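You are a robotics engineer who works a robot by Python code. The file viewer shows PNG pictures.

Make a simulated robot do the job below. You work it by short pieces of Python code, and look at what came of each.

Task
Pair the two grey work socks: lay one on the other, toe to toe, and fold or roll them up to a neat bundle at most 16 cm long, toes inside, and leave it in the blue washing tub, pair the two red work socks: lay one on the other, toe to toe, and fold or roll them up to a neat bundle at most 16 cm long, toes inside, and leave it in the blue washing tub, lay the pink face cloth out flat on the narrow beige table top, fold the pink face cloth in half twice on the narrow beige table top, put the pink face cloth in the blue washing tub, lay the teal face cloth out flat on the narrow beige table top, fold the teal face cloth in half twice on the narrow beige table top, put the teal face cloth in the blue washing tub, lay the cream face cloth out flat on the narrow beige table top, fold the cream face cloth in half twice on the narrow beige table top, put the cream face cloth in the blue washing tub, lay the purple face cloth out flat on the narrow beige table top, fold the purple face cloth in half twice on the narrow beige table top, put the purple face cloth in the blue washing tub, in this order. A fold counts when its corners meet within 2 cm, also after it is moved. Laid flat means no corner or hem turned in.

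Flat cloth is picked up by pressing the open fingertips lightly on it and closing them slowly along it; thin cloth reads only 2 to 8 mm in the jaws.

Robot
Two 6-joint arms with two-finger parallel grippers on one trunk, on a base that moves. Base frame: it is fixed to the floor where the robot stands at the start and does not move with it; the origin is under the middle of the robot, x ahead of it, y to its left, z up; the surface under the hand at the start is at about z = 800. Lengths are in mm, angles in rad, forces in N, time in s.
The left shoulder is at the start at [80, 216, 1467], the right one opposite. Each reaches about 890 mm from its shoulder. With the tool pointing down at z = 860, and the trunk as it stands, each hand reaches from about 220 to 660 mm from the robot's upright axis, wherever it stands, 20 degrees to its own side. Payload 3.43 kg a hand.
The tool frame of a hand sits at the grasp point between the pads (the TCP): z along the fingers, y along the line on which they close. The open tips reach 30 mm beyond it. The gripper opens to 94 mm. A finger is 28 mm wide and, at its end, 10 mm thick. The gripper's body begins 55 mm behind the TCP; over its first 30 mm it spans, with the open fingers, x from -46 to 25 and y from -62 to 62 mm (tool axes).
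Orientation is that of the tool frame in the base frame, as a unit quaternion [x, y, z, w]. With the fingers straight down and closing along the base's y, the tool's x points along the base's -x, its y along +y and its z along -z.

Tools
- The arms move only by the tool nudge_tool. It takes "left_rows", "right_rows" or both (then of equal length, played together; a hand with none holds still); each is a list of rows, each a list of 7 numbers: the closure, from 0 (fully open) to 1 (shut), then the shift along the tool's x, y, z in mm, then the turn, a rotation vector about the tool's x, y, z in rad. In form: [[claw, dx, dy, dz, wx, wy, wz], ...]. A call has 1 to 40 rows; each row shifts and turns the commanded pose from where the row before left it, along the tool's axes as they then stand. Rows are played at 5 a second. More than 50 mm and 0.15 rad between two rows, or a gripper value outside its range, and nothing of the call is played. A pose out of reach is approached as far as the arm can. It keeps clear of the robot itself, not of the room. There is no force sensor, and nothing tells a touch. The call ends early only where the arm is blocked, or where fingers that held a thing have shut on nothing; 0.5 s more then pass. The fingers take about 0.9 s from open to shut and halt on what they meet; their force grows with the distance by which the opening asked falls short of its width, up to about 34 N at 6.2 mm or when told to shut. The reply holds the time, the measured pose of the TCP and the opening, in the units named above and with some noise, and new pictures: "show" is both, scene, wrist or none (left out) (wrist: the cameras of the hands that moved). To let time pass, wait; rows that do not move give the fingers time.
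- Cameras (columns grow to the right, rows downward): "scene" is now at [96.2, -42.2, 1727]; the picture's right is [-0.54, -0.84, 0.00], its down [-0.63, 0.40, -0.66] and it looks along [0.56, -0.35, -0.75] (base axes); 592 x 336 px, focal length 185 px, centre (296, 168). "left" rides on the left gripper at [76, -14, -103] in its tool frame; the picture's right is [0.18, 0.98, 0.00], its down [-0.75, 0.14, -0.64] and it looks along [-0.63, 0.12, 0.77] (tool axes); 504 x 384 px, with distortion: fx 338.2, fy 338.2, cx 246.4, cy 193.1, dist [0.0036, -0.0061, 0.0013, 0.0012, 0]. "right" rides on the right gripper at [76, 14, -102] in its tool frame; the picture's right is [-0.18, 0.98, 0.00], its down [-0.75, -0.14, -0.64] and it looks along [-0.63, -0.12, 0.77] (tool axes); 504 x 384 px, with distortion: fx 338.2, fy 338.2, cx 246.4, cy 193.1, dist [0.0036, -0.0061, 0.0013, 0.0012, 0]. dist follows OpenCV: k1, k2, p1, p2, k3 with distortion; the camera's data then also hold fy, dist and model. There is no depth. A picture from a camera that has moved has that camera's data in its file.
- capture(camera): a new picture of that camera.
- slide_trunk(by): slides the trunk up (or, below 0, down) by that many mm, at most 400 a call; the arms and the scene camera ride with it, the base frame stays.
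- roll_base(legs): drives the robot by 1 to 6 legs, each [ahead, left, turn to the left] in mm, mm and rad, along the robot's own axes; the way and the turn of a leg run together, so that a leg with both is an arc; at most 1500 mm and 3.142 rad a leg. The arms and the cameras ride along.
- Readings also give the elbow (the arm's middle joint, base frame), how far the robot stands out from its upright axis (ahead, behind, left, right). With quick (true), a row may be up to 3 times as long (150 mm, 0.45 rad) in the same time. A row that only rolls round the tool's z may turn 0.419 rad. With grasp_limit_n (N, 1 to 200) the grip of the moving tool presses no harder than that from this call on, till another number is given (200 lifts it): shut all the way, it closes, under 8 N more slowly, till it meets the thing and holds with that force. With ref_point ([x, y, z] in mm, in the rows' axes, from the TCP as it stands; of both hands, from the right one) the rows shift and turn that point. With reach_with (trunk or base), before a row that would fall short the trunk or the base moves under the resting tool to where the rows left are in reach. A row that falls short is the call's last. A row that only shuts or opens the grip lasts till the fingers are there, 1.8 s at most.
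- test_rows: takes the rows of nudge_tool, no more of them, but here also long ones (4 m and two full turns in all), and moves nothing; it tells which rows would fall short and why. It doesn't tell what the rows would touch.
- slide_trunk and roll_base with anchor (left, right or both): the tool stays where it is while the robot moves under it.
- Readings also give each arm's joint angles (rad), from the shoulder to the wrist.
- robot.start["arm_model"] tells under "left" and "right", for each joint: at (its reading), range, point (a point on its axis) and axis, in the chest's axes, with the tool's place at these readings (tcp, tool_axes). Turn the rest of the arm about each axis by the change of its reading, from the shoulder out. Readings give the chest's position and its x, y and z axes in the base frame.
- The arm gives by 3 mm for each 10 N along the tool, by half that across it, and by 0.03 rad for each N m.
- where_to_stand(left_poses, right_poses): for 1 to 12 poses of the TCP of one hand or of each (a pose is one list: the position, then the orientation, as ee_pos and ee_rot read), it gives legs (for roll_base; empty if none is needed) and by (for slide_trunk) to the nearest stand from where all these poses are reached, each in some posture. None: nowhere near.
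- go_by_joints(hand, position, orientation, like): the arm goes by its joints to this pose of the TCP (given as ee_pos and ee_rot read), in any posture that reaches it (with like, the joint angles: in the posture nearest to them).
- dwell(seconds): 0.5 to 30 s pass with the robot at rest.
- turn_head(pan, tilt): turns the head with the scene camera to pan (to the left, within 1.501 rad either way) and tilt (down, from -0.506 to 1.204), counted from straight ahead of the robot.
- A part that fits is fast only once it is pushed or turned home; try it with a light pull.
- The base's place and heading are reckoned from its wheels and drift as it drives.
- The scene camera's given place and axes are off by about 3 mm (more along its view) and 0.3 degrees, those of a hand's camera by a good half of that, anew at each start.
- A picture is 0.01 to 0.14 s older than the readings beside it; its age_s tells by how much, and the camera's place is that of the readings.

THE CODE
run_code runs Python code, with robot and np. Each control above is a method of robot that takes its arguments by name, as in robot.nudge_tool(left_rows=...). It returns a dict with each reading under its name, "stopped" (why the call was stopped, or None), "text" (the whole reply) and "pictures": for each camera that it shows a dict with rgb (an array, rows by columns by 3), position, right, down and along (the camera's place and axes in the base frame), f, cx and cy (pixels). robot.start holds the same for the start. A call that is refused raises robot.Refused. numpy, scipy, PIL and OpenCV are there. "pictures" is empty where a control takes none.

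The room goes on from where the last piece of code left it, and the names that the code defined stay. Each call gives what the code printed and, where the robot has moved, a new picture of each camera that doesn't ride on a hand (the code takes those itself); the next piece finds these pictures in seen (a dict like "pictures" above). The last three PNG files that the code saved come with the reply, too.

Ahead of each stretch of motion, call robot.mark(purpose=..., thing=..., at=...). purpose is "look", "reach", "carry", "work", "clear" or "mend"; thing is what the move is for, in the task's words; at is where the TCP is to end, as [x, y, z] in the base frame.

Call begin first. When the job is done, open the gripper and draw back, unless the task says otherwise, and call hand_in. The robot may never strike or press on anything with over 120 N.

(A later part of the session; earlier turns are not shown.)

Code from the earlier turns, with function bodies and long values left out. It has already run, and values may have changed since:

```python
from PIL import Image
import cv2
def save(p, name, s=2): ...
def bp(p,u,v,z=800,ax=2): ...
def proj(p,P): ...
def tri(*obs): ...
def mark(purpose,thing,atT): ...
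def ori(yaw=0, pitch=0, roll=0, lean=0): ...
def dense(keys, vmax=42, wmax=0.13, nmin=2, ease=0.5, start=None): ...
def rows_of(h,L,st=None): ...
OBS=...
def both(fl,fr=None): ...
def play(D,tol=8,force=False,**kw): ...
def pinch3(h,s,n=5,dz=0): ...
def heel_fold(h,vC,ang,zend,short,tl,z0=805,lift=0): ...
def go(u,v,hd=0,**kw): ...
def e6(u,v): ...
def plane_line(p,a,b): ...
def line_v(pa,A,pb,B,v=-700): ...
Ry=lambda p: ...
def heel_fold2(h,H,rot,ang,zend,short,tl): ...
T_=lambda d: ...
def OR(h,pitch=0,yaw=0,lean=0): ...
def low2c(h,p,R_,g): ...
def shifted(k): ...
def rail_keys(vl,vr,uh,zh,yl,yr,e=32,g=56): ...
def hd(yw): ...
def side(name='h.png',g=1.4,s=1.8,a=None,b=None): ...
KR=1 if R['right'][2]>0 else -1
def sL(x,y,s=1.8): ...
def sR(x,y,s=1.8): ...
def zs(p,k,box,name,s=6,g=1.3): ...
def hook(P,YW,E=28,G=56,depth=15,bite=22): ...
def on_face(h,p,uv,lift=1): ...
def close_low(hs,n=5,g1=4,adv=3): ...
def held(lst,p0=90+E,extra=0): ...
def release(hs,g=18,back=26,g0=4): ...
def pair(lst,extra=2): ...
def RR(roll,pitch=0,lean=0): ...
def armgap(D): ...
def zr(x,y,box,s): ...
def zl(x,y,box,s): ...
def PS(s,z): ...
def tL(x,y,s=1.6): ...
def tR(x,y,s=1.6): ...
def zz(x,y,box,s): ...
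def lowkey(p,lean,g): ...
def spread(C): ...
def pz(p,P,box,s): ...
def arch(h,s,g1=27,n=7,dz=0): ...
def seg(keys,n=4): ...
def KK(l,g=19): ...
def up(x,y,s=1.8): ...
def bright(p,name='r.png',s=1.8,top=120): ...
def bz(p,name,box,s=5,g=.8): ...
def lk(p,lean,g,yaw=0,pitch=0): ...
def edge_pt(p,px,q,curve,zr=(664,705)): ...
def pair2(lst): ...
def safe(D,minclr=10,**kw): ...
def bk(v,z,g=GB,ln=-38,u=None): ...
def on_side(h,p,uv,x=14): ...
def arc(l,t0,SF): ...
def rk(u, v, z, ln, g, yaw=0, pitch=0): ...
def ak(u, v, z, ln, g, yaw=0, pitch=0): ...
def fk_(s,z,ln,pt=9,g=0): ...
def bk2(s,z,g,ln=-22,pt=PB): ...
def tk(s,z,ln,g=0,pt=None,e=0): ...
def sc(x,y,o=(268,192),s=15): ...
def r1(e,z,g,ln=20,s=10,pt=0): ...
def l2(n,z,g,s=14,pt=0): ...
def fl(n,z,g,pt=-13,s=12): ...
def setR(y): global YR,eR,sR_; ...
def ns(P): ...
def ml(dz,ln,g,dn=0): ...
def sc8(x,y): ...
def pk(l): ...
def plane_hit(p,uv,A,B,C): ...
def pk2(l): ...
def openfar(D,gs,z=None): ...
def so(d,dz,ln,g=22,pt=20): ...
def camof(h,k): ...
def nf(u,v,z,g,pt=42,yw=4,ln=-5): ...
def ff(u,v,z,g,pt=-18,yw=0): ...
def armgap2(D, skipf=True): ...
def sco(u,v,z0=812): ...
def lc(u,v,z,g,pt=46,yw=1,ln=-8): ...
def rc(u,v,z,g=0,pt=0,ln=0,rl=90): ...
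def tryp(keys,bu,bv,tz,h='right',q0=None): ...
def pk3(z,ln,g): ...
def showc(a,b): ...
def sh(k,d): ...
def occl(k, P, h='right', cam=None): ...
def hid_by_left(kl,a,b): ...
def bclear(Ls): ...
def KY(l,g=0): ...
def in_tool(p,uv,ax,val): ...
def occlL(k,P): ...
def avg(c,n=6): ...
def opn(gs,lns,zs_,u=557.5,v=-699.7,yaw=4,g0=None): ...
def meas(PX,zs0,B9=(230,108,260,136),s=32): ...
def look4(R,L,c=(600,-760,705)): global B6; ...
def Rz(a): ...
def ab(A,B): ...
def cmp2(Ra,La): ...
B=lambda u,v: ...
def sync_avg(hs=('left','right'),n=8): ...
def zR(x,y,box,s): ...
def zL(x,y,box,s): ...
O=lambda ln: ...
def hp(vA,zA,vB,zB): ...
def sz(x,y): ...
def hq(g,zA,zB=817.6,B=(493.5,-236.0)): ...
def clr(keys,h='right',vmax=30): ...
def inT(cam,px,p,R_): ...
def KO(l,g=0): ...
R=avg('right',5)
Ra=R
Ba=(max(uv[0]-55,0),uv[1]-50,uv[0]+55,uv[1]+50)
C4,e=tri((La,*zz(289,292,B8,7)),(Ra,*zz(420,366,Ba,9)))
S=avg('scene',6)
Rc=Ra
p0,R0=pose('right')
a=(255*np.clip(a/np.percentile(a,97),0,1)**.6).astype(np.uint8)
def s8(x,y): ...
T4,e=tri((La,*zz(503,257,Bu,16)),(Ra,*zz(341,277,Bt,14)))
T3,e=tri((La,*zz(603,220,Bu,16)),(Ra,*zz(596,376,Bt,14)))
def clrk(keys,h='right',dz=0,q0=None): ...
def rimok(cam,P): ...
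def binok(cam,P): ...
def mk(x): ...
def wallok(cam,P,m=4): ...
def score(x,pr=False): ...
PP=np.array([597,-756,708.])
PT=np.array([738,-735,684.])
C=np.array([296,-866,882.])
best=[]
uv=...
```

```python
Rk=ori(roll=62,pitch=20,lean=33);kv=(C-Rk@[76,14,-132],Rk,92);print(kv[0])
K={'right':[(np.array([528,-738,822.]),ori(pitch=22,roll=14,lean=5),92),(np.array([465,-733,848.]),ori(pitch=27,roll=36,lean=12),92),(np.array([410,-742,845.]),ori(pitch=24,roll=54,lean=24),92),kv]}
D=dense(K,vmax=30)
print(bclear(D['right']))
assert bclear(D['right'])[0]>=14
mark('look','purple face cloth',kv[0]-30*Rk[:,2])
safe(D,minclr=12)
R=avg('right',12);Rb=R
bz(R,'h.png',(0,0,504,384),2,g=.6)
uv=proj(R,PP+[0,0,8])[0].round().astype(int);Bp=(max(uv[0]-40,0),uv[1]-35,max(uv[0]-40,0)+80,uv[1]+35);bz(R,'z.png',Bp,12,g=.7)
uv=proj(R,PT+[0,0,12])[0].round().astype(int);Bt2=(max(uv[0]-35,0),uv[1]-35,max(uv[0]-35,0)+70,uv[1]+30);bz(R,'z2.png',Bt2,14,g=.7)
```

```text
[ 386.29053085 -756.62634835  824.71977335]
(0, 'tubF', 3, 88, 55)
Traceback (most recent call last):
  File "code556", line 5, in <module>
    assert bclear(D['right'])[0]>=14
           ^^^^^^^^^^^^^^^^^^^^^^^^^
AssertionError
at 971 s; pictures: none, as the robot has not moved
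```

```python
def scan(C,rolls,pitches,leans,top=4,pts=None):
    C=np.array(C,float);print(C,wallok(C,PT),wallok(C,PP),binok(C,PT),binok(C,PP),np.degrees(np.arctan2(PT[1]-C[1],C[2]-PT[2])).round(),np.degrees(np.arctan2(PP[1]-C[1],C[2]-PP[2])).round())
    best=[]
    for roll in rolls:
        for pitch in pitches:
            for lean in leans:
                Rk=ori(roll=roll,pitch=pitch,lean=lean);k=(C-Rk@[76,14,-132],Rk,92)
                ok=True
                for P in pts or (PT,PP,PP+[0,0,22],PT+[0,0,28],PT+[0,-12,-12],PP+[0,-12,-15]):
                    o,uv=occl(k,P)
                    if o!='ok' or uv[1]<14 or uv[0]<14: ok=False;break
                if not ok: continue
                e,c,s,q=clrk([k])
                if e<.5: best.append((c,roll,pitch,lean,k[0].round(),s,occl(k,PP)[1].round(),occl(k,PT)[1].round(),q.round(2)))
    best.sort(key=lambda x:-x[0])
    for b in best[:top]: print('  ',b)
for C in [(400,-826,828),(380,-834,836),(350,-845,852),(320,-857,868)]:
    scan(C,range(20,121,10),range(15,66,5),range(-30,41,10))
for C in [(520,-855,938),(580,-855,938),(630,-855,938)]:
    scan(C,range(40,121,10),range(10,46,5),range(-30,21,10))
```

```text
[ 400. -826.  828.] True True True True 32.0 30.0
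   (24, 70, 20, 20, array([ 482., -726.,  747.]), "clear (24, 'tubF', 35)", array([ 75., 103.]), array([ 26., 140.]), array([ 0.36, -0.01,  0.  ,  1.46,  0.46, -1.26, -1.62]))
   (22, 80, 30, 10, array([ 489., -737.,  741.]), "clear (22, 'tubF', 35)", array([119.,  78.]), array([61., 96.]), array([ 0.31, -0.1 ,  0.  ,  1.52,  0.36, -0.98, -1.79]))
   (20, 100, 40, 0, array([ 485., -749.,  727.]), "clear (20, 'tubF', 28)", array([131.,  56.]), array([68., 42.]), array([ 0.26, -0.19,  0.  ,  1.49,  0.29, -0.64, -2.18]))
   (19, 90, 35, 0, array([ 487., -750.,  728.]), "clear (19, 'tubF', 28)", array([126.,  84.]), array([63., 83.]), array([ 0.25, -0.15,  0.  ,  1.5 ,  0.21, -0.76, -1.93]))
[ 380. -834.  836.] True True True True 33.0 31.0
   (43, 90, 35, 10, array([ 467., -742.,  751.]), "clear (43, 'tubF', 37)", array([120.,  48.]), array([62., 52.]), array([ 0.36, -0.2 ,  0.  ,  1.61,  0.44, -0.91, -2.06]))
   (41, 80, 30, 10, array([ 469., -745.,  749.]), "clear (41, 'bin', 27)", array([116.,  84.]), array([63., 99.]), array([ 0.35, -0.15,  0.  ,  1.6 ,  0.38, -1.02, -1.83]))
   (38, 90, 35, 0, array([ 467., -758.,  736.]), "clear (38, 'tubF', 33)", array([122.,  88.]), array([64., 86.]), array([ 0.3 , -0.2 ,  0.  ,  1.57,  0.24, -0.79, -1.99]))
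   (38, 90, 40, 0, array([ 476., -758.,  744.]), "clear (38, 'tubF', 39)", array([152.,  78.]), array([97., 74.]), array([ 0.31, -0.22,  0.  ,  1.57,  0.31, -0.7 , -2.05]))
[ 350. -845.  852.] True True True True 33.0 32.0
   (50, 90, 50, 0, array([ 460., -769.,  778.]), "clear (50, 'tubF', 39)", array([209.,  63.]), array([163.,  56.]), array([ 0.42, -0.32,  0.  ,  1.67,  0.58, -0.6 , -2.35]))
   (48, 90, 45, 0, array([ 453., -769.,  769.]), "clear (48, 'tubF', 33)", array([179.,  71.]), array([132.,  65.]), array([ 0.4 , -0.31,  0.  ,  1.68,  0.46, -0.68, -2.23]))
   (47, 90, 40, 10, array([ 446., -754.,  774.]), "clear (47, 'bin', 26)", array([151.,  40.]), array([100.,  42.]), array([ 0.45, -0.29,  0.  ,  1.72,  0.54, -0.9 , -2.19]))
   (47, 100, 55, 0, array([ 458., -768.,  777.]), "clear (47, 'tubF', 39)", array([219.,  53.]), array([174.,  36.]), array([ 0.44, -0.34,  0.  ,  1.63,  0.8 , -0.51, -2.74]))
[ 320. -857.  868.] True True True True 34.0 32.0
   (61, 100, 50, 0, array([ 421., -780.,  784.]), "clear (61, 'bin', 37)", array([187.,  56.]), array([144.,  41.]), array([ 0.55, -0.41,  0.  ,  1.75,  0.7 , -0.67, -2.7 ]))
   (61, 100, 55, 0, array([ 428., -780.,  793.]), "clear (61, 'bin', 37)", array([218.,  54.]), array([177.,  39.]), array([ 0.57, -0.41,  0.  ,  1.73,  0.86, -0.62, -2.85]))
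   (56, 100, 55, -10, array([ 428., -794.,  780.]), "clear (56, 'tubF', 33)", array([201.,  87.]), array([163.,  67.]), array([ 0.52, -0.41,  0.  ,  1.68,  0.8 , -0.47, -2.94]))
   (55, 100, 45, 0, array([ 414., -780.,  775.]), "clear (55, 'tubF', 33)", array([156.,  59.]), array([110.,  45.]), array([ 0.53, -0.4 ,  0.  ,  1.76,  0.56, -0.74, -2.58]))
[ 520. -855.  938.] True True True True 25.0 23.0
   (16, 80, 20, -10, array([ 591., -804.,  812.]), "clear (16, 'bin', 32)", array([310., 133.]), array([187., 158.]), array([ 0.2 ,  0.24,  0.  ,  1.39, -0.1 , -1.26, -1.61]))
   (16, 80, 20, 0, array([ 591., -783.,  823.]), "clear (16, 'bin', 32)", array([303.,  73.]), array([179., 110.]), array([ 0.23,  0.25,  0.  ,  1.43,  0.08, -1.33, -1.64]))
   (16, 80, 25, -10, array([ 600., -802.,  819.]), "clear (16, 'bin', 32)", array([336., 126.]), array([211., 145.]), array([ 0.2 ,  0.21,  0.  ,  1.43, -0.08, -1.18, -1.62]))
   (16, 80, 25, 0, array([ 600., -783.,  830.]), "clear (16, 'bin', 32)", array([332.,  63.]), array([205.,  97.]), array([ 0.24,  0.22,  0.  ,  1.46,  0.11, -1.26, -1.65]))
[ 580. -855.  938.] True True True True 25.0 23.0
   (16, 70, 25, -10, array([ 671., -807.,  825.]), "clear (16, 'bin2', 32)", array([468.,  85.]), array([292., 138.]), array([ 0.18,  0.43,  0.  ,  1.12, -0.09, -1.09, -1.42]))
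   (16, 80, 25, 0, array([ 660., -783.,  830.]), "clear (16, 'bin2', 32)", array([429.,  46.]), array([256.,  89.]), array([ 0.21,  0.4 ,  0.  ,  1.2 ,  0.1 , -1.17, -1.63]))
   (16, 90, 15, -10, array([ 628., -802.,  803.]), "clear (16, 'bin2', 32)", array([334., 144.]), array([180., 157.]), array([ 0.17,  0.41,  0.  ,  1.12, -0.13, -1.25, -1.74]))
   (16, 90, 15, 0, array([ 628., -779.,  814.]), "clear (16, 'bin2', 32)", array([335.,  80.]), array([177., 103.]), array([ 0.2 ,  0.42,  0.  ,  1.16,  0.05, -1.33, -1.78]))
[ 630. -855.  938.] True True True True 25.0 23.0
   (16, 110, 30, 10, array([ 685., -759.,  832.]), "clear (16, 'bin2', 32)", array([480.,  87.]), array([283.,  39.]), array([ 0.23,  0.44,  0.  ,  1.11,  0.3 , -1.08, -2.18]))
   (2, 90, 25, 0, array([ 698., -779.,  824.]), "clear (2, 'topshelf', 12)", array([493.,  75.]), array([284.,  89.]), array([ 0.19,  0.54,  0.  ,  0.96,  0.09, -1.07, -1.79]))
   (2, 110, 10, 0, array([ 640., -779.,  806.]), "clear (2, 'topshelf', 12)", array([325., 111.]), array([148.,  83.]), array([ 0.19,  0.54,  0.  ,  0.96,  0.03, -1.32, -2.11]))
   (-1, 120, 10, 0, array([ 627., -782.,  804.]), "clear (-1, 'bin2', 30)", array([296., 121.]), array([122.,  64.]), array([ 0.2 ,  0.49,  0.  ,  1.03,  0.04, -1.35, -2.3 ]))
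at 971 s; pictures: none, as the robot has not moved
```

```python
def camat(t,Rn):
    pn=np.array(t)-30*Rn[:,2];c=dict(Rc);M=Rn@R0.T;c['position']=pn+M@(Rc['position']-p0)
    for a in('right','down','along'):c[a]=M@Rc[a]
    return c
c957=camat((547.4,-722.2,868.4),ori(pitch=37,lean=-8));c953=camat((324.1,-672.2,899.9),ori(pitch=27,lean=-4))
for u in (650,665): print('far corner',bp(c957,*tR(1401,212),u,0).round())
print('front corner',tri((c953,*tR(1478,206)),(S,*s8(657,337))))
for z in (895,905): print('rim',bp(c957,*tR(1612,218),z).round())
```

```text
far corner [ 650. -824.  916.]
far corner [ 665. -832.  916.]
front corner (array([ 445.76411484, -839.04675859,  919.70136902]), [array([-11.1,   1.1]), array([-2.1, -0.8])])
rim [ 1106. -1386.   895.]
rim [  883. -1167.   905.]
at 971 s; pictures: none, as the robot has not moved
```

```python
OBS[-2]=('bin',(443,-1110,650),(560,-832,921));OBS[-1]=('bin2',(560,-1110,650),(668,-824,921))
OBS2=[o for o in OBS if o[0] not in('tubF','tubR')]+[('tubF',(445,-820,650),(458,-545,785)),('tubR',(445,-822,650),(778,-808,785))]
def hclear(Ls,h='right'):
    best=(1e9,)
    for i,(t,R_,g) in enumerate(Ls):
        tcp=np.array(t)-30*R_[:,2]
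        P=[(x,y*(g/2+d),z) for x in(-14,0,14) for y in(-1,1) for d in(0,16) for z in np.arange(30,-56,-8)]
        P+=[(x,y,z) for x in np.linspace(-46,25,6) for y in np.linspace(-64,64,9) for z in(-55,-70,-85)]
        P+=[(x,14+y,z) for x in(54,76,100) for y in(-25,0,25) for z in(-90,-104,-130)]
        X=tcp+np.array(P)@R_.T
        for nm,lo,hi in OBS2:
            dd=np.linalg.norm(np.maximum(0,np.maximum(np.array(lo)-X,X-np.array(hi))),axis=1).min()
            if dd<best[0]:best=(round(dd),nm,i)
    return best
for C in [(340,-849,857),(320,-857,868),(300,-865,880)]:
    C=np.array(C,float);best=[]
    for roll in range(45,101,5):
        for pitch in range(14,56,4):
            for lean in range(0,41,5):
                Rk=ori(roll=roll,pitch=pitch,lean=lean);k=(C-Rk@[76,14,-132],Rk,92);ok=True
                for P in (PT,PP,PP+[0,0,22],PT+[0,0,28],PT+[0,20,20],PT+[0,-12,-12],PP+[0,-12,-15]):
                    o,uv=occl(k,P)
                    if o!='ok' or uv[1]<20 or uv[0]<20: ok=False;break
                if ok: best.append((hclear([k]),roll,pitch,lean,k))
    best.sort(key=lambda x:-x[0][0]);print(C,wallok(C,PT),wallok(C,PP))
    for b in best[:4]: print('  ',b[:4],b[4][0].round(),clrk([b[4]])[2],clrk([b[4]])[3].round(2))
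```

```text
[ 340. -849.  857.] True True
   ((32, 'tubF', 0), 90, 46, 5) [ 445. -766.  782.] clear (34, 'bin', 26) [ 0.47 -0.34  0.    1.73  0.58 -0.76 -2.3 ]
   ((30, 'tubF', 0), 90, 46, 0) [ 445. -773.  775.] clear (36, 'bin', 26) [ 0.44 -0.34  0.    1.72  0.51 -0.69 -2.29]
   ((29, 'tubF', 0), 95, 46, 5) [ 440. -765.  778.] clear (41, 'bin', 26) [ 0.48 -0.34  0.    1.72  0.6  -0.75 -2.41]
   ((28, 'tubF', 0), 95, 50, 0) [ 446. -772.  778.] clear (44, 'bin', 26) [ 0.46 -0.35  0.    1.69  0.63 -0.62 -2.5 ]
[ 320. -857.  868.] True True
   ((44, 'bin', 0), 95, 50, 5) [ 426. -773.  796.] clear (43, 'bin', 37) [ 0.57 -0.4   0.    1.78  0.73 -0.76 -2.56]
   ((41, 'tubF', 0), 100, 54, 0) [ 427. -780.  791.] clear (48, 'bin', 37) [ 0.56 -0.41  0.    1.73  0.82 -0.63 -2.82]
   ((40, 'tubF', 0), 95, 54, 0) [ 431. -780.  796.] clear (42, 'bin', 37) [ 0.55 -0.41  0.    1.75  0.8  -0.64 -2.69]
   ((38, 'bin', 0), 90, 46, 5) [ 425. -774.  793.] clear (38, 'bin', 37) [ 0.55 -0.38  0.    1.8   0.62 -0.83 -2.37]
[ 300. -865.  880.] True True
   ((40, 'bin', 0), 95, 42, 5) [ 394. -780.  794.] clear (45, 'bin', 37) [ 0.63 -0.42  0.    1.86  0.59 -0.94 -2.49]
   ((40, 'tubF', 0), 100, 46, 0) [ 395. -788.  789.] clear (49, 'bin', 37) [ 0.63 -0.44  0.    1.83  0.64 -0.8  -2.69]
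   ((40, 'bin', 0), 100, 50, 0) [ 401. -788.  796.] clear (48, 'bin', 37) [ 0.65 -0.45  0.    1.81  0.74 -0.75 -2.79]
   ((39, 'tubF', 0), 95, 34, 10) [ 380. -771.  790.] clear (52, 'bin', 37) [ 0.63 -0.39  0.    1.89  0.52 -1.14 -2.37]
at 971 s; pictures: none, as the robot has not moved
```

```python
C=np.array([330,-853,862.]);Rk=ori(roll=90,pitch=46,lean=5);kv=(C-Rk@[76,14,-132],Rk,92);print(kv[0],wallok(C,PT),wallok(C,PP))
K={'right':[(np.array([528,-735,824.]),ori(pitch=23,roll=16,lean=2),92),(np.array([468,-730,848.]),ori(pitch=35,roll=46,lean=2),92),(np.array([428,-750,826.]),ori(pitch=44,roll=78,lean=4),92),kv]}
D=dense(K,vmax=28)
hc=hclear(D['right']);print(hc);assert hc[0]>=15
mark('look','purple face cloth',kv[0]-30*Rk[:,2])
safe(D,minclr=12)
R=avg('right',14);Rb=R
a=np.rot90(R['rgb'],KR).astype(float);save(np.ascontiguousarray((255*np.clip(a/np.percentile(a,97),0,1)**.7).astype(np.uint8)),'h.png',2.2)
def rz(p,name,c,w=40,h=40,s=12,g=.7):
    uv=proj(p,c)[0].round().astype(int);b=(max(uv[0]-w,0),max(uv[1]-h,0),max(uv[0]-w,0)+2*w,max(uv[1]-h,0)+2*h)
    a=np.rot90(p['rgb'][b[1]:b[3],b[0]:b[2]],KR).astype(float);a=(255*np.clip(a/np.percentile(a,99.5),0,1)**g).astype(np.uint8)
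    Image.fromarray(np.ascontiguousarray(a)).resize((a.shape[1]*s,a.shape[0]*s),Image.BICUBIC).save(name);return b
Bp=rz(R,'z.png',PP+[0,0,6]);Bt2=rz(R,'z2.png',PT+[0,0,12],36,36,14);print(KR,Bp,Bt2)
```

```text
[ 434.67807083 -770.17518973  787.31029328] True True
(12, 'tubR', 0)
Traceback (most recent call last):
  File "code560", line 4, in <module>
    hc=hclear(D['right']);print(hc);assert hc[0]>=15
                                           ^^^^^^^^^
AssertionError
at 971 s; pictures: none, as the robot has not moved
```

```python
print([hclear([k])[:2] for k in D['right']]);assert hclear(D['right'][1:])[0]>=15
mark('look','purple face cloth',kv[0]-30*Rk[:,2])
safe(D,minclr=12)
R=avg('right',14);Rb=R
a=np.rot90(R['rgb'],KR).astype(float);save(np.ascontiguousarray((255*np.clip(a/np.percentile(a,97),0,1)**.7).astype(np.uint8)),'h.png',2.2)
def rz(p,name,c,w=40,h=40,s=12,g=.7):
    uv=proj(p,c)[0].round().astype(int);b=(max(uv[0]-w,0),max(uv[1]-h,0),max(uv[0]-w,0)+2*w,max(uv[1]-h,0)+2*h)
    a=np.rot90(p['rgb'][b[1]:b[3],b[0]:b[2]],KR).astype(float);a=(255*np.clip(a/np.percentile(a,99.5),0,1)**g).astype(np.uint8)
    Image.fromarray(np.ascontiguousarray(a)).resize((a.shape[1]*s,a.shape[0]*s),Image.BICUBIC).save(name);return b
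Bp=rz(R,'z.png',PP+[0,0,6]);Bt2=rz(R,'z2.png',PT+[0,0,12],36,36,14);print(KR,Bp,Bt2)
```

```text
[(12, 'tubR'), (23, 'bin'), (25, 'bin'), (26, 'bin'), (29, 'bin'), (32, 'bin'), (36, 'bin'), (40, 'bin'), (44, 'bin'), (47, 'bin'), (49, 'tubF'), (49, 'tubF'), (43, 'bin'), (35, 'tubF')]
right 14 rows; ik err max 0.0 @ 10 clear (15, 'bin2', 21) @ 0 dq 0.26 
  qmin [ 0.17 -0.41  0.    1.45  0.07 -1.43 -2.34] qmax [ 0.51  0.2   0.    2.    0.6  -0.79 -0.21]
armgap (185, 1)
Traceback (most recent call last):
  File "code561", line 3, in <module>
    safe(D,minclr=12)
    ~~~~^^^^^^^^^^^^^
  File "code207", line 11, in safe
    assert 'every row' in tr,tr
           ^^^^^^^^^^^^^^^^^
AssertionError: right hand would fall short: row 12, 13, 14 (row 12: the arm would meet the robot's body; short by 6.0 mm and 0.07 rad; the last pose is in reach with the trunk moved by 50.0 mm; with reach_with the robot looks for a place from which the rows are in reach)
at 971 s; pictures: scene
```

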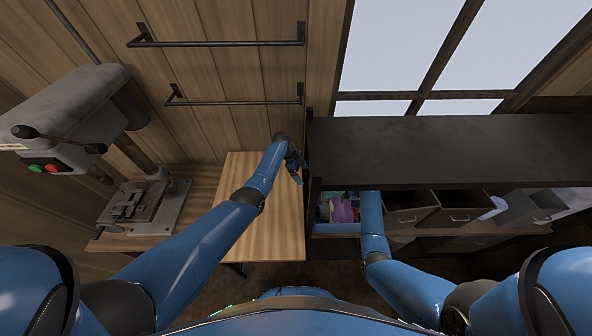

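```python
def dry(D):
    return robot.test_rows(**{h+'_rows':rows_of(h,D[h][:40])[0] for h in D})['text']
cands=[]
for C in [(340,-849,857),(320,-857,868),(300,-865,880)]:
    C=np.array(C,float)
    for roll in range(50,101,10):
        for pitch in range(14,52,6):
            for lean in range(0,41,10):
                Rk=ori(roll=roll,pitch=pitch,lean=lean);k=(C-Rk@[76,14,-132],Rk,92);ok=True
                for P in (PT,PP,PP+[0,0,22],PT+[0,0,28],PT+[0,20,20],PT+[0,-12,-12],PP+[0,-12,-15]):
                    o,uv=occl(k,P)
                    if o!='ok' or uv[1]<20 or uv[0]<20: ok=False;break
                if ok:
                    hc=hclear([k])
                    if hc[0]>=14: cands.append((C,roll,pitch,lean,k,hc))
print(len(cands))
def path(k,roll,pitch,lean):
    return dense({'right':[(np.array([528,-735,824.]),ori(pitch=22,roll=roll*.18,lean=2),92),(np.array([468,-730,848.]),ori(pitch=max(28,pitch*.75),roll=roll*.5,lean=lean*.3),92),(k[0]+[0,14,28],ori(pitch=max(pitch,26),roll=roll*.87,lean=lean*.75),92),k]},vmax=28)
for C,roll,pitch,lean,k,hc in cands:
    D=path(k,roll,pitch,lean);tr=dry(D)
    print(C,roll,pitch,lean,k[0].round(),hc[:2],clrk([k])[3].round(2),'OK' if 'every row' in tr else tr[27:110])
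```

```text
42
[ 340. -849.  857.] 80 38 10 [ 443. -763.  783.] (18, 'bin') [ 0.48 -0.28  0.    1.76  0.51 -0.99 -2.  ] OK
[ 340. -849.  857.] 80 44 0 [ 451. -777.  781.] (22, 'bin') [ 0.43 -0.31  0.    1.73  0.44 -0.75 -2.05] OK
[ 340. -849.  857.] 80 44 10 [ 451. -764.  795.] (17, 'bin') [ 0.5  -0.3   0.    1.76  0.6  -0.89 -2.07] OK
[ 340. -849.  857.] 80 50 0 [ 458. -777.  793.] (14, 'tubF') [ 0.45 -0.33  0.    1.73  0.58 -0.66 -2.17] OK
[ 340. -849.  857.] 90 38 10 [ 432. -758.  776.] (20, 'tubF') [ 0.48 -0.31  0.    1.76  0.52 -0.96 -2.19] OK
[ 340. -849.  857.] 90 44 0 [ 442. -773.  772.] (25, 'tubF') [ 0.44 -0.33  0.    1.72  0.46 -0.72 -2.25] OK
[ 340. -849.  857.] 90 50 0 [ 450. -773.  783.] (24, 'tubF') [ 0.45 -0.35  0.    1.71  0.61 -0.63 -2.39] OK
[ 340. -849.  857.] 100 50 0 [ 441. -772.  773.] (23, 'tubF') [ 0.47 -0.36  0.    1.68  0.65 -0.61 -2.62] : row 15 (row 15: the arm would meet the robot's body; short by 15.0 mm and 0.105 r
[ 320. -857.  868.] 70 26 30 [ 413. -749.  813.] (17, 'bin') [ 0.64 -0.18  0.    1.77  0.67 -1.51 -1.76] OK
[ 320. -857.  868.] 80 32 10 [ 413. -769.  784.] (18, 'tubF') [ 0.53 -0.3   0.    1.82  0.45 -1.14 -1.99] OK
[ 320. -857.  868.] 80 38 10 [ 423. -771.  794.] (25, 'bin') [ 0.55 -0.32  0.    1.83  0.53 -1.04 -2.05] : row 12, 13 (row 12: the arm would meet the robot's body; short by 19.0 mm and 0.1
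[ 320. -857.  868.] 80 44 0 [ 431. -785.  792.] (23, 'bin') [ 0.51 -0.36  0.    1.8   0.49 -0.8  -2.13] : row 12, 13, 14 (row 12: the arm would meet the robot's body; short by 8.0 mm and 
[ 320. -857.  868.] 80 44 10 [ 431. -772.  806.] (23, 'bin') [ 0.57 -0.34  0.    1.83  0.63 -0.96 -2.13] : row 11, 12, 13 (row 11: the arm would meet the robot's body; short by 9.0 mm and 
[ 320. -857.  868.] 80 50 0 [ 438. -785.  804.] (23, 'bin') [ 0.53 -0.38  0.    1.8   0.63 -0.72 -2.25] : row 12, 13, 14 (row 12: the arm would meet the robot's body; short by 13.0 mm and
[ 320. -857.  868.] 90 32 10 [ 402. -764.  778.] (15, 'tubF') [ 0.54 -0.33  0.    1.82  0.46 -1.11 -2.19] : row 12, 13, 14 (row 12: the arm would meet the robot's body; short by 3.0 mm and 
[ 320. -857.  868.] 90 38 0 [ 412. -781.  773.] (16, 'tubF') [ 0.49 -0.36  0.    1.79  0.39 -0.87 -2.23] : row 12, 13, 14 (row 12: the arm would meet the robot's body; short by 7.0 mm and 
[ 320. -857.  868.] 90 38 10 [ 412. -766.  787.] (28, 'tubF') [ 0.56 -0.35  0.    1.82  0.54 -1.02 -2.25] : row 12, 13, 14 (row 12: the arm would meet the robot's body; short by 11.0 mm and
[ 320. -857.  868.] 90 44 0 [ 422. -781.  783.] (30, 'tubF') [ 0.51 -0.38  0.    1.79  0.51 -0.78 -2.33] : row 13, 14, 15 (row 13: the arm would meet the robot's body; short by 15.0 mm and
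[ 320. -857.  868.] 90 50 0 [ 430. -781.  794.] (37, 'bin') [ 0.53 -0.39  0.    1.77  0.66 -0.69 -2.47] : row 12, 13, 14, 15 (row 12: the arm would meet the robot's body; short by 7.0 mm 
[ 320. -857.  868.] 100 44 0 [ 412. -780.  773.] (18, 'tubF') [ 0.53 -0.4   0.    1.77  0.54 -0.75 -2.56] : row 13, 14, 15, 16 (row 13: the arm would meet the robot's body; short by 10.0 mm
[ 320. -857.  868.] 100 50 0 [ 421. -780.  784.] (31, 'tubF') [ 0.55 -0.41  0.    1.75  0.7  -0.67 -2.7 ] : row 13, 14, 15, 16 (row 13: the arm would meet the robot's body; short by 14.0 mm
[ 300. -865.  880.] 60 26 40 [ 403. -758.  844.] (14, 'bin') [ 0.77 -0.13  0.    1.75  0.81 -1.69 -1.57] OK
[ 300. -865.  880.] 70 20 20 [ 382. -765.  799.] (23, 'tubF') [ 0.62 -0.22  0.    1.84  0.48 -1.52 -1.78] : row 9 (row 9: the arm would meet the robot's body; short by 13.0 mm and 0.07 rad;
[ 300. -865.  880.] 70 26 20 [ 393. -768.  807.] (21, 'bin') [ 0.65 -0.25  0.    1.86  0.54 -1.44 -1.81] OK
[ 300. -865.  880.] 70 26 30 [ 393. -757.  825.] (25, 'bin') [ 0.71 -0.21  0.    1.83  0.68 -1.57 -1.79] OK
[ 300. -865.  880.] 70 32 20 [ 403. -771.  817.] (14, 'bin') [ 0.67 -0.27  0.    1.87  0.61 -1.36 -1.85] : row 9, 10, 11 (row 9: the arm would meet the robot's body; short by 8.0 mm and 0.
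[ 300. -865.  880.] 80 26 10 [ 382. -775.  787.] (26, 'tubR') [ 0.58 -0.31  0.    1.88  0.4  -1.28 -2.  ] : row 11, 12, 13 (row 11: the arm would meet the robot's body; short by 7.0 mm and 
[ 300. -865.  880.] 80 26 20 [ 382. -760.  804.] (37, 'tubF') [ 0.65 -0.28  0.    1.88  0.54 -1.43 -2.  ] : row 10, 11, 12 (row 10: the arm would meet the robot's body; short by 9.0 mm and 
[ 300. -865.  880.] 80 32 10 [ 393. -777.  796.] (25, 'bin') [ 0.61 -0.34  0.    1.89  0.47 -1.19 -2.05] : row 10, 11, 12 (row 10: the arm would meet the robot's body; short by 13.0 mm and
[ 300. -865.  880.] 80 38 10 [ 403. -779.  806.] (21, 'bin') [ 0.63 -0.36  0.    1.89  0.56 -1.11 -2.11] : row 10, 11, 12, 13 (row 10: the arm would meet the robot's body; short by 4.0 mm 
[ 300. -865.  880.] 80 44 0 [ 411. -793.  804.] (15, 'bin') [ 0.59 -0.4   0.    1.87  0.53 -0.86 -2.21] : row 11, 12, 13, 14 (row 11: the arm would meet the robot's body; short by 11.0 mm
[ 300. -865.  880.] 80 44 10 [ 411. -780.  818.] (18, 'bin') [ 0.65 -0.38  0.    1.89  0.66 -1.03 -2.19] : row 10, 11, 12, 13 (row 10: the arm would meet the robot's body; short by 9.0 mm 
[ 300. -865.  880.] 80 50 0 [ 418. -793.  816.] (15, 'bin') [ 0.61 -0.42  0.    1.86  0.67 -0.79 -2.33] : row 11, 12, 13, 14 (row 11: the arm would meet the robot's body; short by 15.0 mm
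[ 300. -865.  880.] 90 32 0 [ 382. -789.  775.] (26, 'tubF') [ 0.55 -0.39  0.    1.87  0.33 -1.01 -2.23] : row 11, 12, 13, 14 (row 11: the arm would meet the robot's body; short by 7.0 mm 
[ 300. -865.  880.] 90 32 10 [ 382. -772.  790.] (36, 'tubF') [ 0.62 -0.37  0.    1.89  0.48 -1.17 -2.25] : row 11, 12, 13, 14 (row 11: the arm would meet the robot's body; short by 9.0 mm 
[ 300. -865.  880.] 90 38 0 [ 392. -789.  785.] (29, 'bin') [ 0.57 -0.41  0.    1.86  0.43 -0.92 -2.31] : row 11, 12, 13, 14 (row 11: the arm would meet the robot's body; short by 10.0 mm
[ 300. -865.  880.] 90 38 10 [ 392. -774.  799.] (38, 'bin') [ 0.64 -0.39  0.    1.89  0.57 -1.09 -2.31] : row 11, 12, 13, 14 (row 11: the arm would meet the robot's body; short by 13.0 mm
[ 300. -865.  880.] 90 44 0 [ 402. -789.  795.] (29, 'bin') [ 0.6  -0.42  0.    1.85  0.55 -0.84 -2.42] : row 12, 13, 14, 15 (row 12: the arm would meet the robot's body; short by 19.0 mm
[ 300. -865.  880.] 90 50 0 [ 410. -789.  806.] (29, 'bin') [ 0.62 -0.44  0.    1.84  0.7  -0.77 -2.55] : row 11, 12, 13, 14, 15 (row 11: the arm would meet the robot's body; short by 4.0
[ 300. -865.  880.] 100 38 0 [ 382. -788.  776.] (32, 'tubF') [ 0.6  -0.43  0.    1.85  0.46 -0.9  -2.53] : row 12, 13, 14, 15, 16 (row 12: the arm would meet the robot's body; short by 3.0
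[ 300. -865.  880.] 100 44 0 [ 392. -788.  785.] (37, 'tubF') [ 0.62 -0.44  0.    1.83  0.59 -0.82 -2.65] : row 12, 13, 14, 15, 16 (row 12: the arm would meet the robot's body; short by 8.0
[ 300. -865.  880.] 100 50 0 [ 401. -788.  796.] (40, 'bin') [ 0.65 -0.45  0.    1.81  0.74 -0.75 -2.79] : row 12, 13, 14, 15, 16 (row 12: the arm would meet the robot's body; short by 11.
at 971 s; pictures: scene
```

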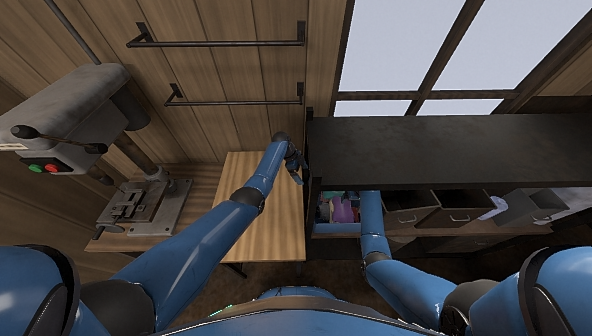

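```python
C=np.array([340,-849,857.]);Rk=ori(roll=83,pitch=43,lean=3);kv=(C-Rk@[76,14,-132],Rk,92);print(kv[0])
D=dense({'right':[(np.array([530,-735,823.]),ori(pitch=22,roll=15,lean=2),92),(np.array([476,-732,843.]),ori(pitch=33,roll=43,lean=1),92),(kv[0]+[-4,15,30],ori(pitch=42,roll=73,lean=2),92),kv]},vmax=28)
print([hclear([k])[:2] for k in D['right']]);assert hclear(D['right'][1:])[0]>=15
mark('look','purple face cloth',kv[0]-30*Rk[:,2])
safe(D,minclr=12)
R=avg('right',14);Rb=R
a=np.rot90(R['rgb'],KR).astype(float);save(np.ascontiguousarray((255*np.clip(a/np.percentile(a,97),0,1)**.7).astype(np.uint8)),'h.png',2.2)
def rz(p,name,c,w=40,h=40,s=12,g=.7):
    uv=proj(p,c)[0].round().astype(int);b=(max(uv[0]-w,0),max(uv[1]-h,0),max(uv[0]-w,0)+2*w,max(uv[1]-h,0)+2*h)
    a=np.rot90(p['rgb'][b[1]:b[3],b[0]:b[2]],KR).astype(float);a=(255*np.clip(a/np.percentile(a,99.5),0,1)**g).astype(np.uint8)
    Image.fromarray(np.ascontiguousarray(a)).resize((a.shape[1]*s,a.shape[0]*s),Image.BICUBIC).save(name);return b
Bp=rz(R,'z.png',PP+[0,0,6]);Bt2=rz(R,'z2.png',PT+[0,0,12],36,36,14);print(KR,Bp,Bt2)
```

```text
[ 446.96026501 -771.14782866  780.22408498]
[(12, 'tubR'), (23, 'bin'), (25, 'bin'), (26, 'bin'), (28, 'bin'), (30, 'bin'), (32, 'tubF'), (33, 'tubF'), (34, 'tubF'), (33, 'tubF'), (30, 'tubF'), (31, 'tubF'), (29, 'bin'), (25, 'bin')]
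right 14 rows; ik err max 0.0 @ 10 clear (15, 'bin2', 21) @ 0 dq 0.23 
  qmin [ 0.17 -0.36  0.    1.44  0.07 -1.44 -2.1 ] qmax [ 0.45  0.2   0.    1.96  0.48 -0.8  -0.21]
armgap (185, 1)
right tip [ 447.  -770.   781.1] err [-0.1  1.1  0.8] 0.006 gap 89.6 t 973.9
-1 (np.int64(140), np.int64(34), np.int64(220), np.int64(114)) (np.int64(96), np.int64(42), np.int64(168), np.int64(114))
at 974 s; pictures: scene, h.png, z.png, z2.png
```

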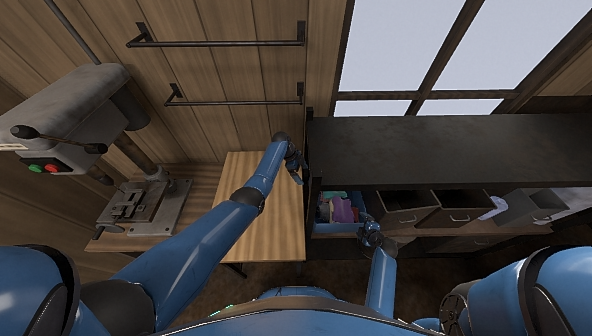

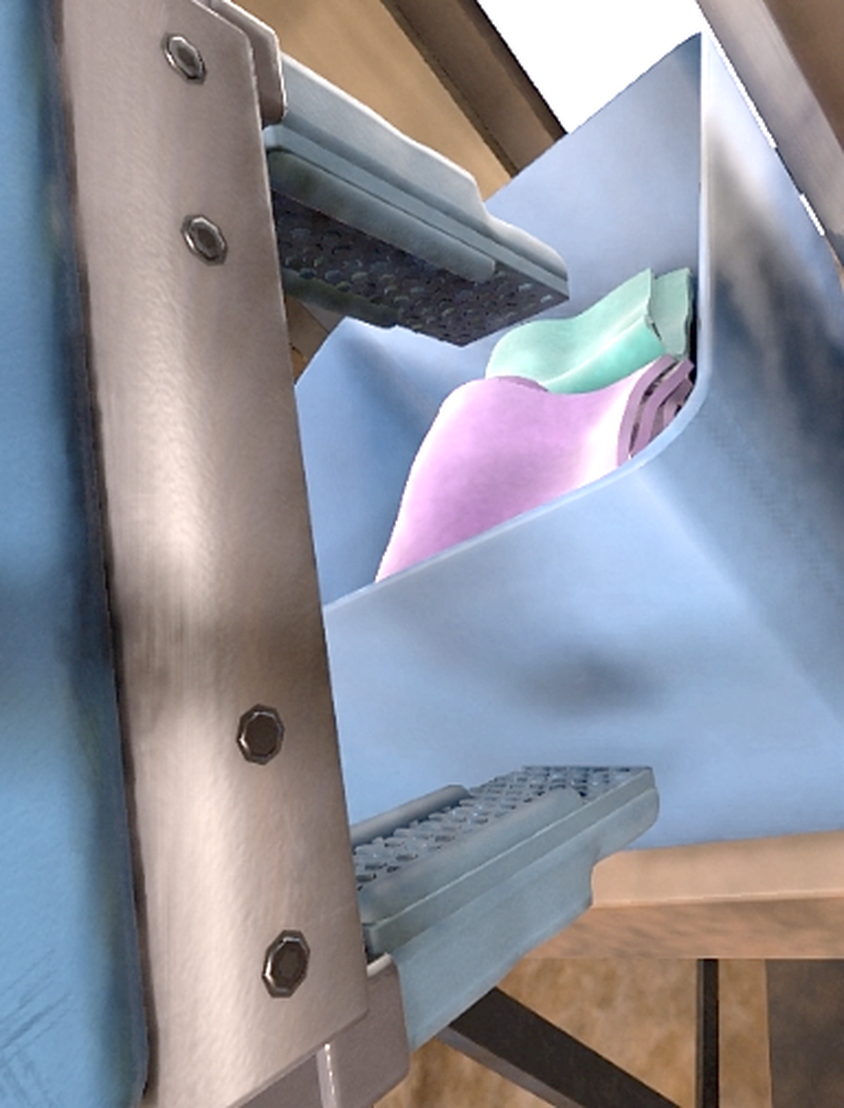

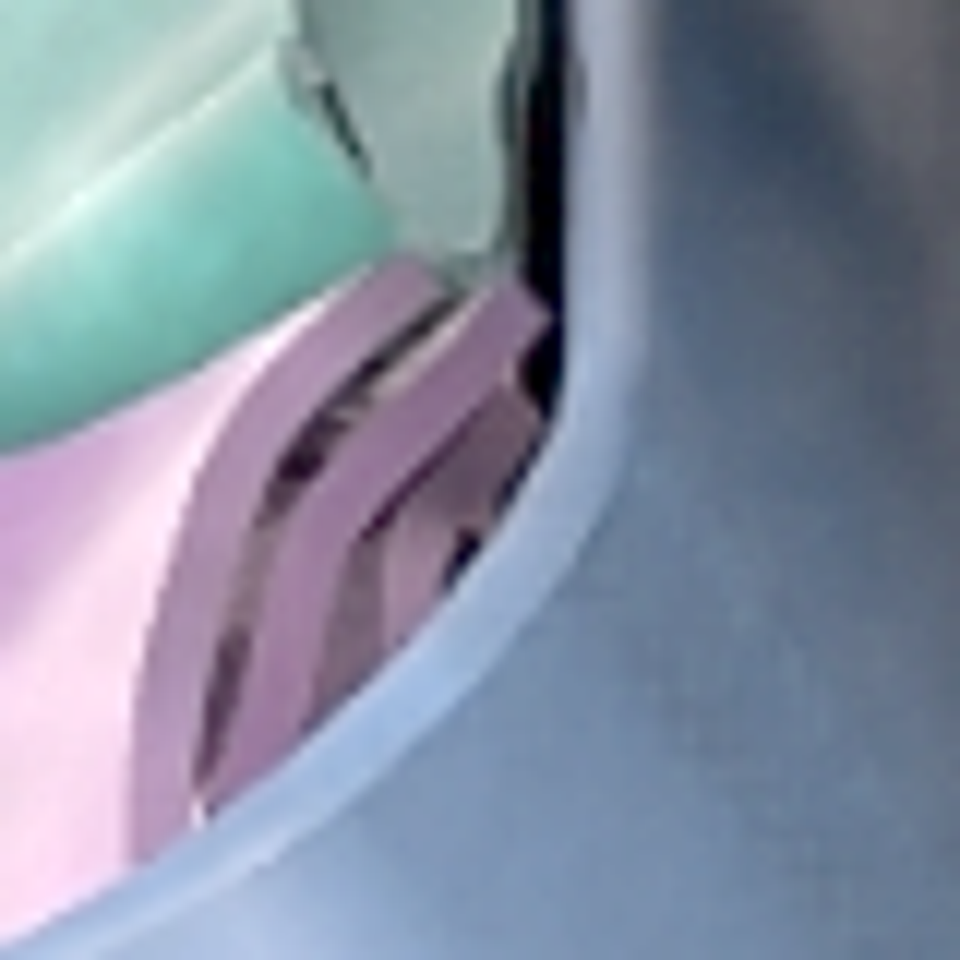

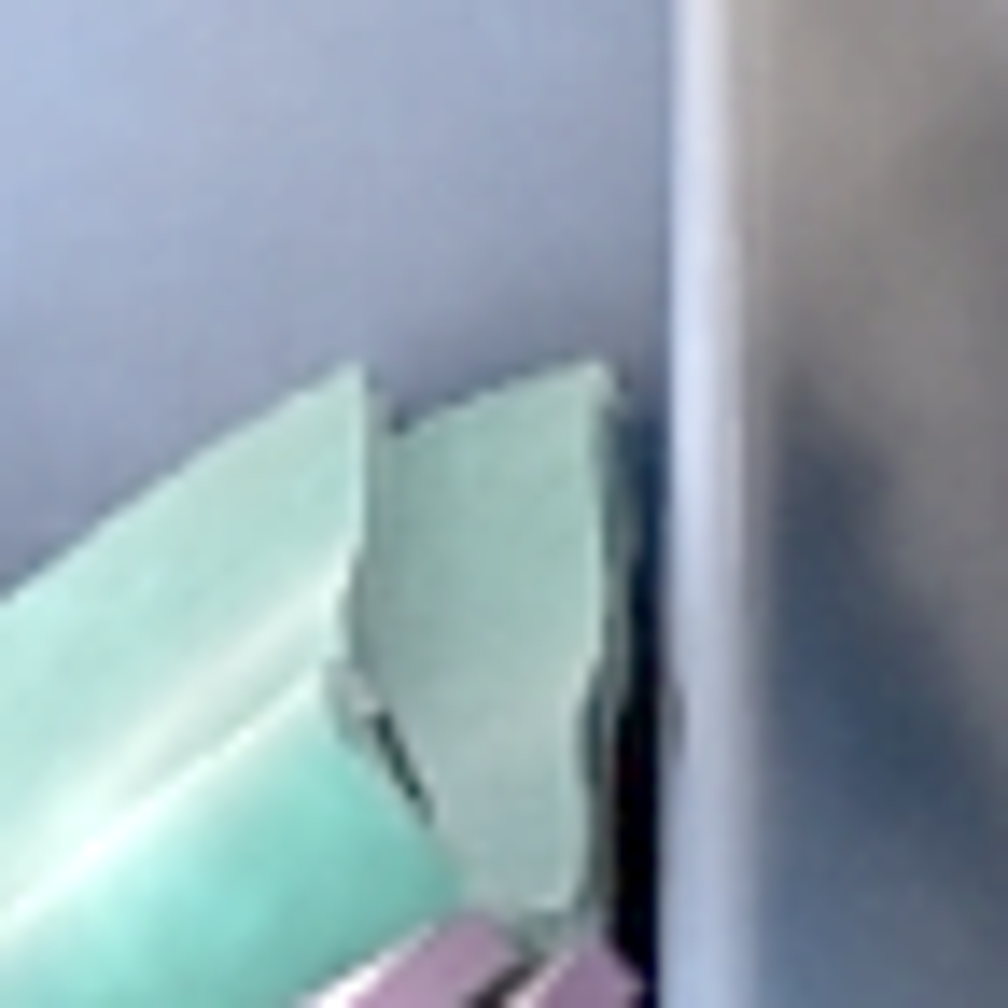

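```python
def vview(p,c,name,half=30,s=16,g=.6,pts=(),lo=1,hi=99):
    # upright virtual view round the point c; returns pixel<->ray maps
    o=p['position'];a=np.array(c,float)-o;d=np.linalg.norm(a);a/=d;r=np.cross(a,[0,0,1]);r/=np.linalg.norm(r);dn=np.cross(a,r)
    n=int(2*half*s);x=(np.arange(n)-n/2)/s;X,Y=np.meshgrid(x,x)
    P=np.array(c,float)+X.reshape(-1,1)*r+Y.reshape(-1,1)*dn
    uv=proj(p,P).astype(np.float32)
    im=cv2.remap(p['rgb'].astype(np.float32),uv[:,0].reshape(n,n),uv[:,1].reshape(n,n),cv2.INTER_LANCZOS4)
    l,h=np.percentile(im,lo),np.percentile(im,hi);im=(255*np.clip((im-l)/(h-l),0,1)**g).astype(np.uint8)
    def to(Q):
        w=np.array(Q,float)-o;w=w*d/(w@a);return np.array([w@r,w@dn])*s+n/2
    for nm,Q in pts:
        w=to(Q).astype(int);cv2.circle(im,(int(w[0]),int(w[1])),4,(255,255,0),-1);cv2.putText(im,nm,(int(w[0])+6,int(w[1])-4),0,.5,(255,255,0),1)
    Image.fromarray(im).save(name)
    def px(xx,yy): return proj(p,np.array(c,float)+(xx-n/2)/s*r+(yy-n/2)/s*dn)[0]
    return px,to
Rb=avg('right',24)
pxP,toP=vview(Rb,(597,-758,716),'z.png',half=28,s=18,pts=[('L4',C4),('L3',(599,-766,723)),('L2?',(604,-758,717.5)),('L1?',(593,-754,712.5))])
pxT,toT_=vview(Rb,(720,-742,700),'z2.png',half=40,s=13,g=1.0,pts=[('T4',T4),('T3',T3)])
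```

```text
at 974 s; pictures: z.png, z2.png
```

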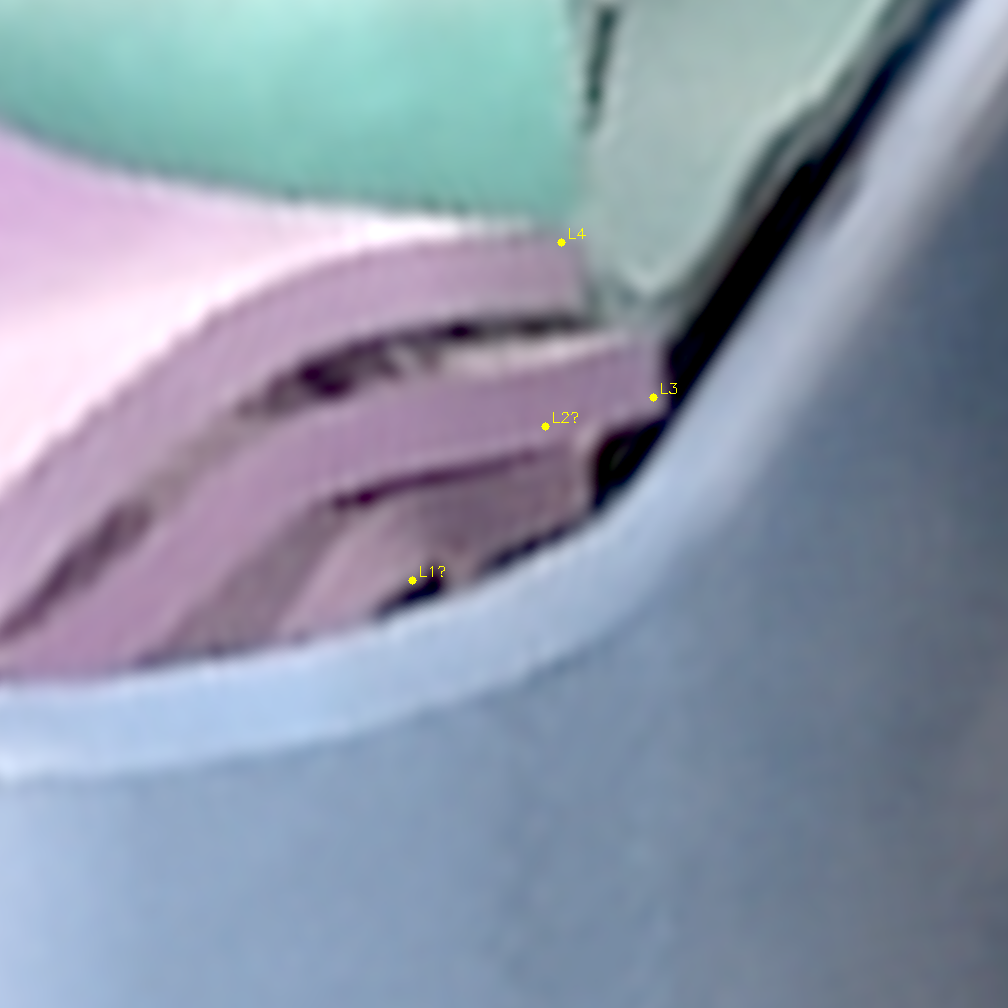

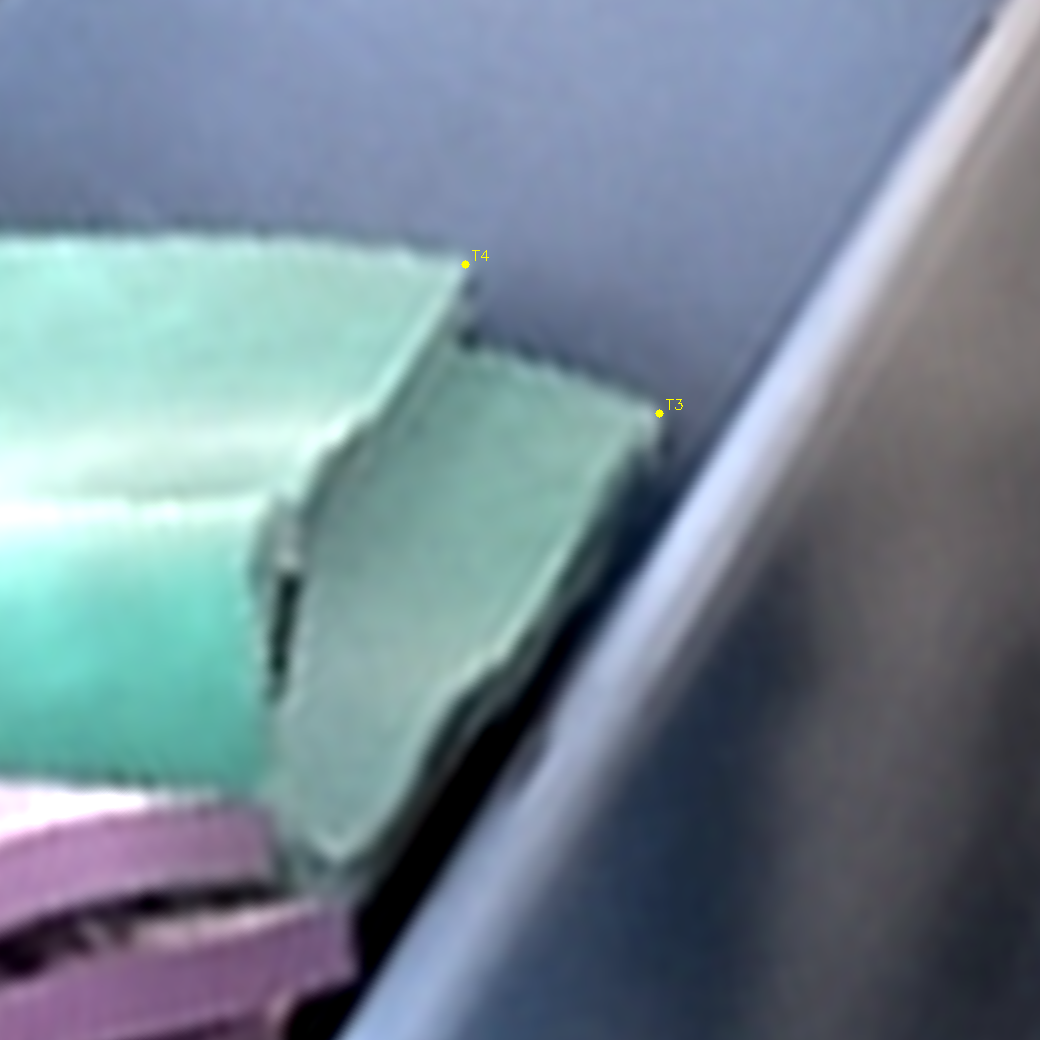

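```python
C3,e=tri((Rb,*pxP(650,338)),(Ra,*zz(545,457,Ba,9)));print('L3',C3.round(1),e)
C4b,e=tri((Rb,*pxP(568,236)),(Ra,*zz(420,366,Ba,9)));print('L4',C4b.round(1),e)
for u in (598,602,606): print('L2',bp(Rb,*pxP(590,440),u,0).round(1))
for u in (585,590,595): print('L1?',bp(Rb,*pxP(460,570),u,0).round(1))
pxT,toT_=vview(Rb,(715,-747,697),'z2.png',half=24,s=22,g=.6,lo=0,hi=70,pts=[('T3',T3)])
a=Rb['rgb'].astype(float);gi=np.clip((a[...,1]-a[...,2])/(a.sum(2)+10)*6+.5,0,1)
p_=dict(Rb);p_['rgb']=np.dstack([gi]*3)*255
vview(p_,(715,-747,697),'z.png',half=24,s=22,g=1,pts=[('T3',T3)]);
```

```text
L3 [ 596.9 -765.9  727.2] [array([0.6, 0.3]), array([-0.5,  0.7])]
L4 [ 606.6 -758.2  728.1] [array([0.3, 0.1]), array([-0.2,  0.3])]
L2 [ 598.  -762.7  720.3]
L2 [ 602.  -761.4  718.2]
L2 [ 606. -760.  716.]
L1? [ 585.  -759.7  718.2]
L1? [ 590.  -757.9  715.4]
L1? [ 595.  -756.1  712.5]
at 974 s; pictures: z2.png, z.png
```

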